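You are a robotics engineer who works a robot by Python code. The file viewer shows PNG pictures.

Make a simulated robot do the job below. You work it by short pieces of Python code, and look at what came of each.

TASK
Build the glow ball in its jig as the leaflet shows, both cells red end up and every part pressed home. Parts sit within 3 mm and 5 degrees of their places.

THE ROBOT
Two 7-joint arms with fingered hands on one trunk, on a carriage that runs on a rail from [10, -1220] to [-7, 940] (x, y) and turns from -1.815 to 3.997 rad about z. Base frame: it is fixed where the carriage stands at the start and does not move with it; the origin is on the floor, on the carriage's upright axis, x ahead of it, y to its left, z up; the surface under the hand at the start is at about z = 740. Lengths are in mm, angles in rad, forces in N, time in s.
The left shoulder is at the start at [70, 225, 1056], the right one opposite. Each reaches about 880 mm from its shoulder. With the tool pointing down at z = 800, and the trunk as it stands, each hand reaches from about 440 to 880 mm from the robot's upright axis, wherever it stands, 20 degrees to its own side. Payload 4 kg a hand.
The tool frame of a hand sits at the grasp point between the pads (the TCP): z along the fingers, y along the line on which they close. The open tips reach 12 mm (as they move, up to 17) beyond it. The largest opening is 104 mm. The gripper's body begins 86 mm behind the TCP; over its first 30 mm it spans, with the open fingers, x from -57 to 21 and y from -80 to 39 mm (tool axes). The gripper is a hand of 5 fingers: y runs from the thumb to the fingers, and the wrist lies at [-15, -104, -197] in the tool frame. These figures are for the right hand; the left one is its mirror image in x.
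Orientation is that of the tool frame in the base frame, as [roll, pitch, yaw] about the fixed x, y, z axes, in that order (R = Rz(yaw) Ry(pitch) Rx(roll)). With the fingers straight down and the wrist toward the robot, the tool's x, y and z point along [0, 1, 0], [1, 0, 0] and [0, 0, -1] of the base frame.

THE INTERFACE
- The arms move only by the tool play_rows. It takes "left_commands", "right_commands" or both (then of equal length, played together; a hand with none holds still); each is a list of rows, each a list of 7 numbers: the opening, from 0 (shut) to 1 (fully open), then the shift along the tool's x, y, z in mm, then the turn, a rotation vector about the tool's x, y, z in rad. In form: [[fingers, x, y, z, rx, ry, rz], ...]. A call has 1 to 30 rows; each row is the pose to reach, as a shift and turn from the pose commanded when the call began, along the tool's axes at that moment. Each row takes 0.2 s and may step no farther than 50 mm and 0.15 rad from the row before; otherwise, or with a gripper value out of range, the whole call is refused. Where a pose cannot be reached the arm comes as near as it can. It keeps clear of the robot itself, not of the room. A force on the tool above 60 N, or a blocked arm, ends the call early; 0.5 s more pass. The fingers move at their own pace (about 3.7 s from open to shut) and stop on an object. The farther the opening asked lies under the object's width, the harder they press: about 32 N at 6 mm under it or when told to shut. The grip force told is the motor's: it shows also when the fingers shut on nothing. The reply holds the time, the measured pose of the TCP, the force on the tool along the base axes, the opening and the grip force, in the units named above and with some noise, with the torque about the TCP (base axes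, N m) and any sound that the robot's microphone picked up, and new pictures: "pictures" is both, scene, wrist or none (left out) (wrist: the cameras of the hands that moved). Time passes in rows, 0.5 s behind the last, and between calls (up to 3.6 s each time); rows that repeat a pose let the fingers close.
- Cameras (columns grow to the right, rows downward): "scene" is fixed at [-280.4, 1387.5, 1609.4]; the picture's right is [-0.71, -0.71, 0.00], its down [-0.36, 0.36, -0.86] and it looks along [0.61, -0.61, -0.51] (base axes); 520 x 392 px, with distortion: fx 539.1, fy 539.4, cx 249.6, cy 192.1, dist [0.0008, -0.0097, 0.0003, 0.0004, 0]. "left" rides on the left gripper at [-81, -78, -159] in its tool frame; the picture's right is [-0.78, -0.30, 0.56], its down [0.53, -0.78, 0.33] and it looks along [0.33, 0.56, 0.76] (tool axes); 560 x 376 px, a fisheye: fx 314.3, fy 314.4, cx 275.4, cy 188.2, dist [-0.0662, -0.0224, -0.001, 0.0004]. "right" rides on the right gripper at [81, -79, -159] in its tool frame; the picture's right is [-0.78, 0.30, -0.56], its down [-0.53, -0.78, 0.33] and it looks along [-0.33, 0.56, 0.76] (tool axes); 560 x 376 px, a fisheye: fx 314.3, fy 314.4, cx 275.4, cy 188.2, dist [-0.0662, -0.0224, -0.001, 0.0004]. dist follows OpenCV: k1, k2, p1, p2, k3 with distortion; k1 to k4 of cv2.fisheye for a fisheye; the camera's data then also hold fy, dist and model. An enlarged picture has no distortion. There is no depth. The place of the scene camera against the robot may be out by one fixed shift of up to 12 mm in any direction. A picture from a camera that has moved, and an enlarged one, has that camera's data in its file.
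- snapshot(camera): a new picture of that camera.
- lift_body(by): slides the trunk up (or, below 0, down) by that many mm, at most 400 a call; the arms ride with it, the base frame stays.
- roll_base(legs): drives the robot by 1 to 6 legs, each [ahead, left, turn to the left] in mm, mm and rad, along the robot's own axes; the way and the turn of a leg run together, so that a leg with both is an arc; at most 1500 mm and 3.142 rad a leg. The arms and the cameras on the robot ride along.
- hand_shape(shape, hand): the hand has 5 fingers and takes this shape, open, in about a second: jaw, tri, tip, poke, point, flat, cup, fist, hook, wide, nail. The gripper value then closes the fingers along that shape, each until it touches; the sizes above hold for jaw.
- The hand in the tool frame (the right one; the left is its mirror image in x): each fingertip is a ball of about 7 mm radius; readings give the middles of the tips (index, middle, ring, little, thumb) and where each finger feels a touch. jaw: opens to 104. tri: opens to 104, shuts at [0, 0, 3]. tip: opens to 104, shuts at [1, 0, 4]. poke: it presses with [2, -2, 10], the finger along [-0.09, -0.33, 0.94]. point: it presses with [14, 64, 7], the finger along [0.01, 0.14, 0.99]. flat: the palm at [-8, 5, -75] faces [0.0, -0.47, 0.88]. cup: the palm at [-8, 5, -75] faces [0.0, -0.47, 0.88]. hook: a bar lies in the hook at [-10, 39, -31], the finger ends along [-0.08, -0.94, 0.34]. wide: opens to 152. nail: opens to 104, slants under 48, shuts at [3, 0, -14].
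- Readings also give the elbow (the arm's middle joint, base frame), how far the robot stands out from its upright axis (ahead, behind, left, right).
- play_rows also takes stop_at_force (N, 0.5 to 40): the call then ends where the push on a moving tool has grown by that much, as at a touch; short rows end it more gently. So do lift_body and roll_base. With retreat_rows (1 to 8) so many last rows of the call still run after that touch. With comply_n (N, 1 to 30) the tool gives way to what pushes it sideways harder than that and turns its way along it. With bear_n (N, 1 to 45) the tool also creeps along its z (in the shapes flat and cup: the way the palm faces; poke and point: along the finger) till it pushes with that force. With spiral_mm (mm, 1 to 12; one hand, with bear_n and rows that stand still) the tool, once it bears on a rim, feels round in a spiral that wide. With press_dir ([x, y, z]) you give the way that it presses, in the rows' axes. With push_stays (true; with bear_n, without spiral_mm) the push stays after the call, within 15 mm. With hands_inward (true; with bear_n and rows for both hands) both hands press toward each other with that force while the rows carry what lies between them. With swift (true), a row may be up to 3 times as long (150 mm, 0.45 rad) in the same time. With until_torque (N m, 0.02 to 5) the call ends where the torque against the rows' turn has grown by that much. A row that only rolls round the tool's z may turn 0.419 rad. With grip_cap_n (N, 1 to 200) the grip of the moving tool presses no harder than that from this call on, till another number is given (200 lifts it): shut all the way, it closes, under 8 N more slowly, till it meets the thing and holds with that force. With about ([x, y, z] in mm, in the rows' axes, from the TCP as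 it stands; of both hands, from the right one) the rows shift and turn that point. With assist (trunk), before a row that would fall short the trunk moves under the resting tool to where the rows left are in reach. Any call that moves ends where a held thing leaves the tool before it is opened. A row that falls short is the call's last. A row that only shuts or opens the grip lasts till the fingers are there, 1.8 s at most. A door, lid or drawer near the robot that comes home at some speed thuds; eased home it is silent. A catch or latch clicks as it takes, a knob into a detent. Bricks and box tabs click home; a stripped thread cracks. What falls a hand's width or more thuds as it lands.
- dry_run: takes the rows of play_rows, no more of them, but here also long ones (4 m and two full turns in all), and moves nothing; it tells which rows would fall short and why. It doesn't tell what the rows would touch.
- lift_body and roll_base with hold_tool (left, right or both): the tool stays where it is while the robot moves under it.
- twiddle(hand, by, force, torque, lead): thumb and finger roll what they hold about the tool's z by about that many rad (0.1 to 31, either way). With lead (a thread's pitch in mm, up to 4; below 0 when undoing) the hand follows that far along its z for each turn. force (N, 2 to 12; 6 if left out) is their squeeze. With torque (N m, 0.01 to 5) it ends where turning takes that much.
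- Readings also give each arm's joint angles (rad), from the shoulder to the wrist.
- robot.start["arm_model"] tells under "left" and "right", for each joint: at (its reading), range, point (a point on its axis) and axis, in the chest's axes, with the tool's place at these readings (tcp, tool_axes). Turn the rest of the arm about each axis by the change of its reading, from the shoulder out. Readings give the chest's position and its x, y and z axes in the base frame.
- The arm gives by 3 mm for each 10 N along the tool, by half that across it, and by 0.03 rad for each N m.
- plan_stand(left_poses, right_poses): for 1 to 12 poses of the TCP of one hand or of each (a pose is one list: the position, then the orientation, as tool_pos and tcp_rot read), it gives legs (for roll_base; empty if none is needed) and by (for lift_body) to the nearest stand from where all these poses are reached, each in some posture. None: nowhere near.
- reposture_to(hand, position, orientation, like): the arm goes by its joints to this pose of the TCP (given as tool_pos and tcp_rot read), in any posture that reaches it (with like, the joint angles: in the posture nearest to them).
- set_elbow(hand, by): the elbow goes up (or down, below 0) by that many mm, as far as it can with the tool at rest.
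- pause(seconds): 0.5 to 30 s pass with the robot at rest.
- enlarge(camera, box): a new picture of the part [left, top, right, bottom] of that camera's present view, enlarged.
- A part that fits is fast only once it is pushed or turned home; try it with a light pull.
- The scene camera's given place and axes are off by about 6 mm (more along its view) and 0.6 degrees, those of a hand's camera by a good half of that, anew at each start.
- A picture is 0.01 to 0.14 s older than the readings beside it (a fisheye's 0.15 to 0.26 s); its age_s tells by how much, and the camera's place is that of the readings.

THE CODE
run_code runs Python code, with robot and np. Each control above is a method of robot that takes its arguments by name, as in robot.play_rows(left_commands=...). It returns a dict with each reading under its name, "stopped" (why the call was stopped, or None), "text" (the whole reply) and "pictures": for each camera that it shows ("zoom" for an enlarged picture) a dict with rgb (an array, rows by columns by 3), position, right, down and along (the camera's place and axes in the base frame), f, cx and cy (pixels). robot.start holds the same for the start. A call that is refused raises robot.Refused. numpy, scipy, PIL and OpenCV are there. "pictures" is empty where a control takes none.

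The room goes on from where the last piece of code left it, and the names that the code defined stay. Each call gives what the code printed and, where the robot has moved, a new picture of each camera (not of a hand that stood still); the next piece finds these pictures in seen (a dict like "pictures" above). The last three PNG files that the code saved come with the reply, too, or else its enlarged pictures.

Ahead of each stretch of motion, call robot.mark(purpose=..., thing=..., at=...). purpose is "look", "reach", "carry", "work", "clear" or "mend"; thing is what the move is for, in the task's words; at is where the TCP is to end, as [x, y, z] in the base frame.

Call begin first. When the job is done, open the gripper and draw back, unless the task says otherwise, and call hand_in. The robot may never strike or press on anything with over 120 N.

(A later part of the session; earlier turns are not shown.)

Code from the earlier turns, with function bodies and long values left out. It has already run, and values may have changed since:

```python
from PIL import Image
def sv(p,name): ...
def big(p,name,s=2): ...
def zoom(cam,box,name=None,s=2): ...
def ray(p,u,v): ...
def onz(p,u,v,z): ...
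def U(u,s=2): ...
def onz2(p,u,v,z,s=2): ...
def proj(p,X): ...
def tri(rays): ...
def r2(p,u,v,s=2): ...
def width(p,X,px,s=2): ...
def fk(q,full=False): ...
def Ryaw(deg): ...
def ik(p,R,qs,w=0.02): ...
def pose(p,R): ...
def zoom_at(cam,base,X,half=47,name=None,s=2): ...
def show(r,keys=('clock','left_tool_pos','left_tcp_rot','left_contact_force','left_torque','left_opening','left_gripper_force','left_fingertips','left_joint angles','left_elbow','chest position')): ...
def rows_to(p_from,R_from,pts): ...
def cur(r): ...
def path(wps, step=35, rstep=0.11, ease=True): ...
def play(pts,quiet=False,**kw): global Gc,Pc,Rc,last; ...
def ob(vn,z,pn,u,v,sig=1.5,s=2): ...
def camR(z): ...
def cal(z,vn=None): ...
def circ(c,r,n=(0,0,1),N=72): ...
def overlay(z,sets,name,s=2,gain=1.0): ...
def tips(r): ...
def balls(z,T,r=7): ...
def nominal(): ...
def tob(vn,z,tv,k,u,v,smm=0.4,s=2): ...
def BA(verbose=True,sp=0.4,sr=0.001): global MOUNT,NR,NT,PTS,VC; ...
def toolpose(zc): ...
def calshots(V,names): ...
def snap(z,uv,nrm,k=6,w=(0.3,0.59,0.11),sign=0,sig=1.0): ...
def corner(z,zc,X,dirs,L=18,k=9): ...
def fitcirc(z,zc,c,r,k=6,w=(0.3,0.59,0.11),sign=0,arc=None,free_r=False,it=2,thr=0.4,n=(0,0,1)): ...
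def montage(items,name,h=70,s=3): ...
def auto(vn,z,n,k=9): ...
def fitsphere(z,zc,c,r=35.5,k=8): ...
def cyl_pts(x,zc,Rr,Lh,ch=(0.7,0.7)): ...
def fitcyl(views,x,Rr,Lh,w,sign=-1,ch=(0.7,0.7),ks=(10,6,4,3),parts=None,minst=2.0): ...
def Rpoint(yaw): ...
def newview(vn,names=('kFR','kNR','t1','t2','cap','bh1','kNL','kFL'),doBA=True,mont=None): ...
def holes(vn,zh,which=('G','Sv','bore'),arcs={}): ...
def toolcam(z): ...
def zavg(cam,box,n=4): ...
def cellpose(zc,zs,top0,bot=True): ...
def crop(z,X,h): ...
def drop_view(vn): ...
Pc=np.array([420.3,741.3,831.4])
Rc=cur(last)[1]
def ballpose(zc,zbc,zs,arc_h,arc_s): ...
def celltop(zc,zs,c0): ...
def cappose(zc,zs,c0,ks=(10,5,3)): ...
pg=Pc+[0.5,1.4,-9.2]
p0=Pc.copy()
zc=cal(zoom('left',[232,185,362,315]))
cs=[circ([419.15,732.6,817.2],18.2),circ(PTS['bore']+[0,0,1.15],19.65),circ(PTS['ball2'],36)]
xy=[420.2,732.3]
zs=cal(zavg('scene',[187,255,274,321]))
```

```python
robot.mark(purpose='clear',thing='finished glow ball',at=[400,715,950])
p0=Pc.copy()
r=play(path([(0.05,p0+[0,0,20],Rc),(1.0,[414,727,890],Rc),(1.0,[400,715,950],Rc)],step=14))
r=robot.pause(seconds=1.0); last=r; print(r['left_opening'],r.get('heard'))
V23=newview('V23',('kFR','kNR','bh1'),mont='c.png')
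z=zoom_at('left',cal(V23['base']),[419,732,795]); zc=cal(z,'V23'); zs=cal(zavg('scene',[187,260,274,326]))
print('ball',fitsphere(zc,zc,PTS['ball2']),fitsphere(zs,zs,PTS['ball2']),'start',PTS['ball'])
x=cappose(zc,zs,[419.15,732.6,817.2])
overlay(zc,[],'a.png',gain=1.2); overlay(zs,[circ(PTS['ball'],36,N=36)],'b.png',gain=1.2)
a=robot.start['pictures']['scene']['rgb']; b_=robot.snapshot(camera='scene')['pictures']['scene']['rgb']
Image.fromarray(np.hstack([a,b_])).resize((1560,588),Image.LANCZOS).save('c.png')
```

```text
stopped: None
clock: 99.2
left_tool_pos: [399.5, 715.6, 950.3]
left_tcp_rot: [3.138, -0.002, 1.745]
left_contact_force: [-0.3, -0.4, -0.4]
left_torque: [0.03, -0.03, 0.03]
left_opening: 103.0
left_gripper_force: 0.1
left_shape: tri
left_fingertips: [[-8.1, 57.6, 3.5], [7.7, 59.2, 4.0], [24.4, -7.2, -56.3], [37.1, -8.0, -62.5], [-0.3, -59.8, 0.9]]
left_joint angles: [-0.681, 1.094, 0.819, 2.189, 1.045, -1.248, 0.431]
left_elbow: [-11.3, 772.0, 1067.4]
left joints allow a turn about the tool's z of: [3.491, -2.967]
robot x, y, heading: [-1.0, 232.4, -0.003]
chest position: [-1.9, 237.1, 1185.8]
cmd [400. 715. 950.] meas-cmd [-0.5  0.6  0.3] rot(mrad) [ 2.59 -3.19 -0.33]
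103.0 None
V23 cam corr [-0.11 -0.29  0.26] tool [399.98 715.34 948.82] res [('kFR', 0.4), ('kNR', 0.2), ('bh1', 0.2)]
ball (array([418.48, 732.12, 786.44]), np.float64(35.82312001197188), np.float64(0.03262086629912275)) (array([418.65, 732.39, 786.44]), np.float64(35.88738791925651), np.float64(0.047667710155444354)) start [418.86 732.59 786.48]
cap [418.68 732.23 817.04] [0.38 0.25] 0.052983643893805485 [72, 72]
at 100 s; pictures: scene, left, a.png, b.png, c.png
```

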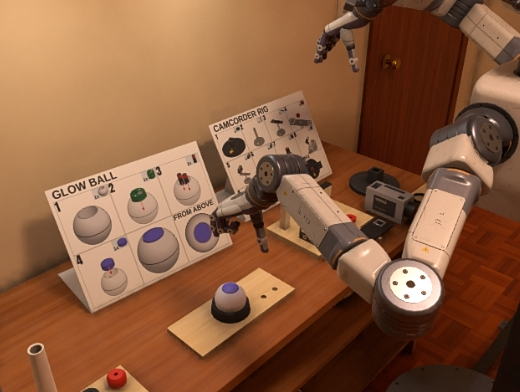

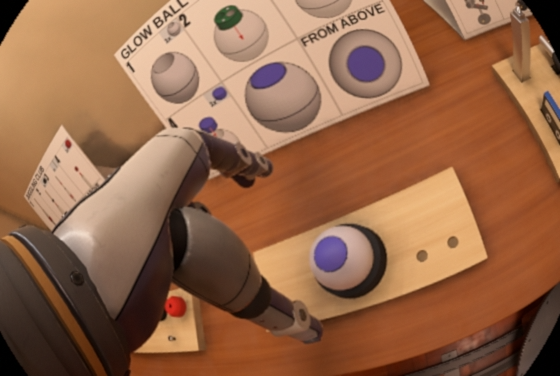

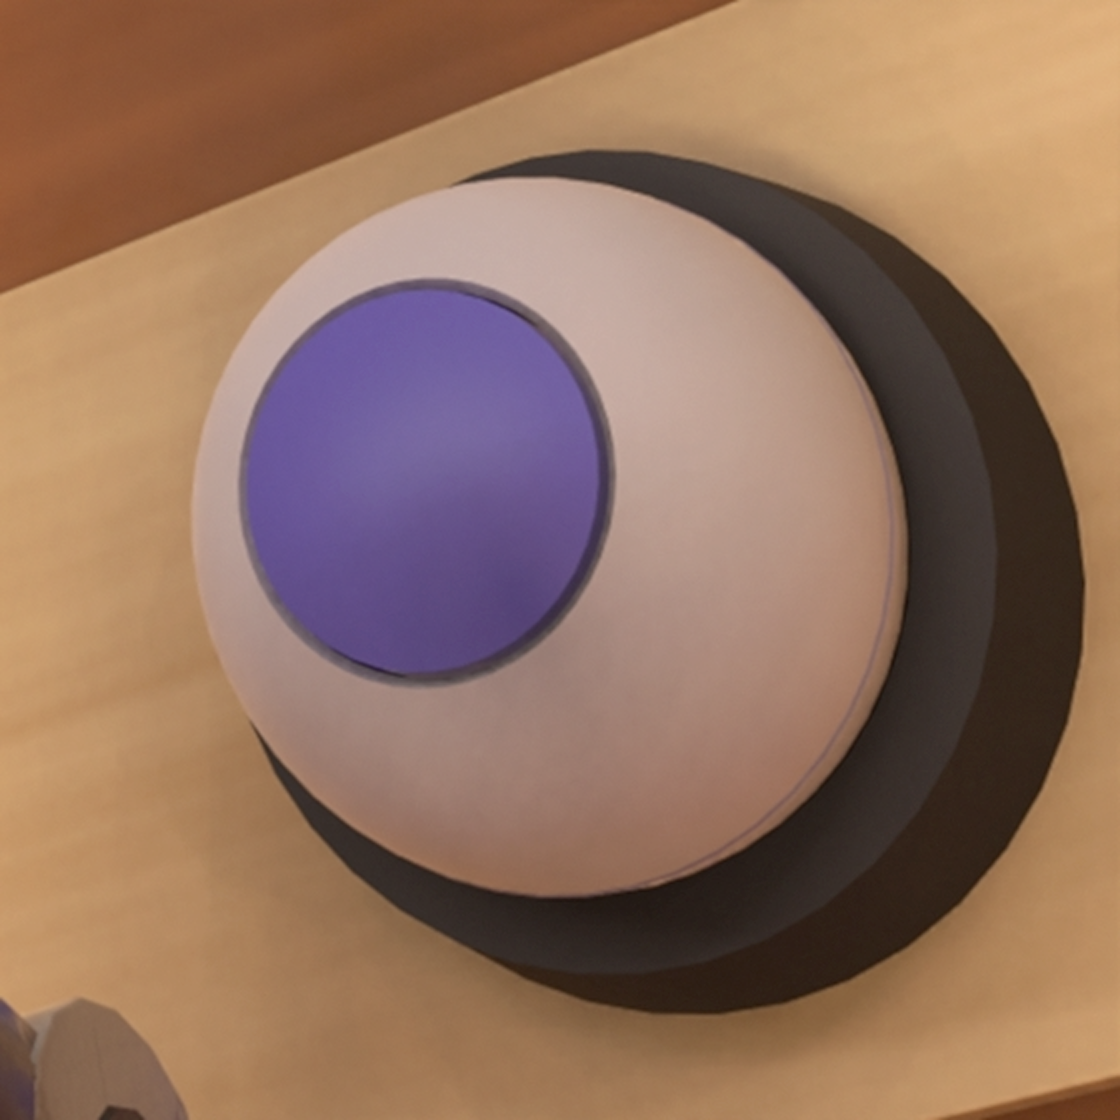

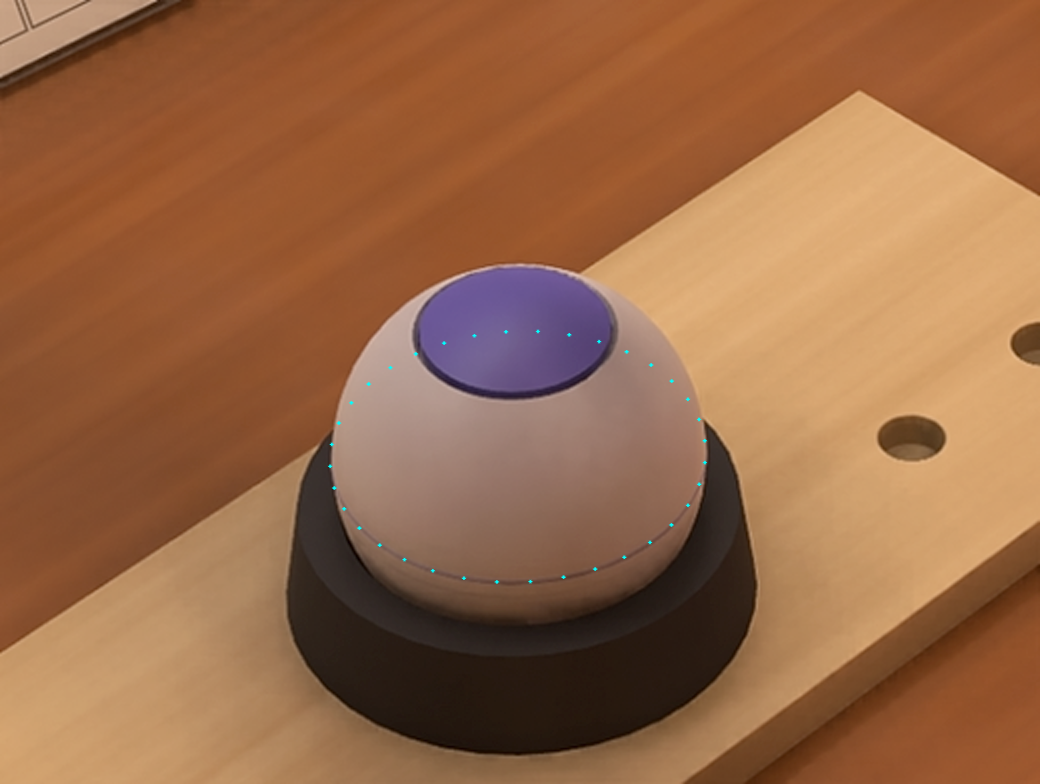

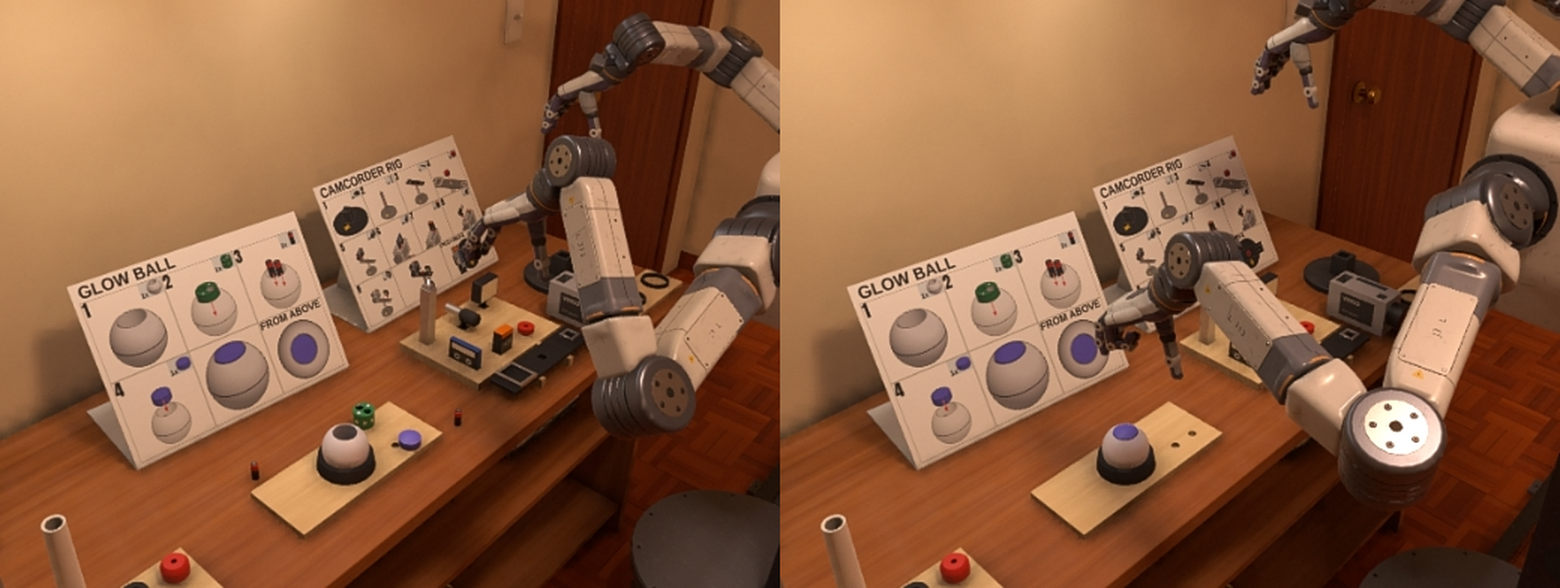

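Request:
hand_in()

```text
Handed in.
```

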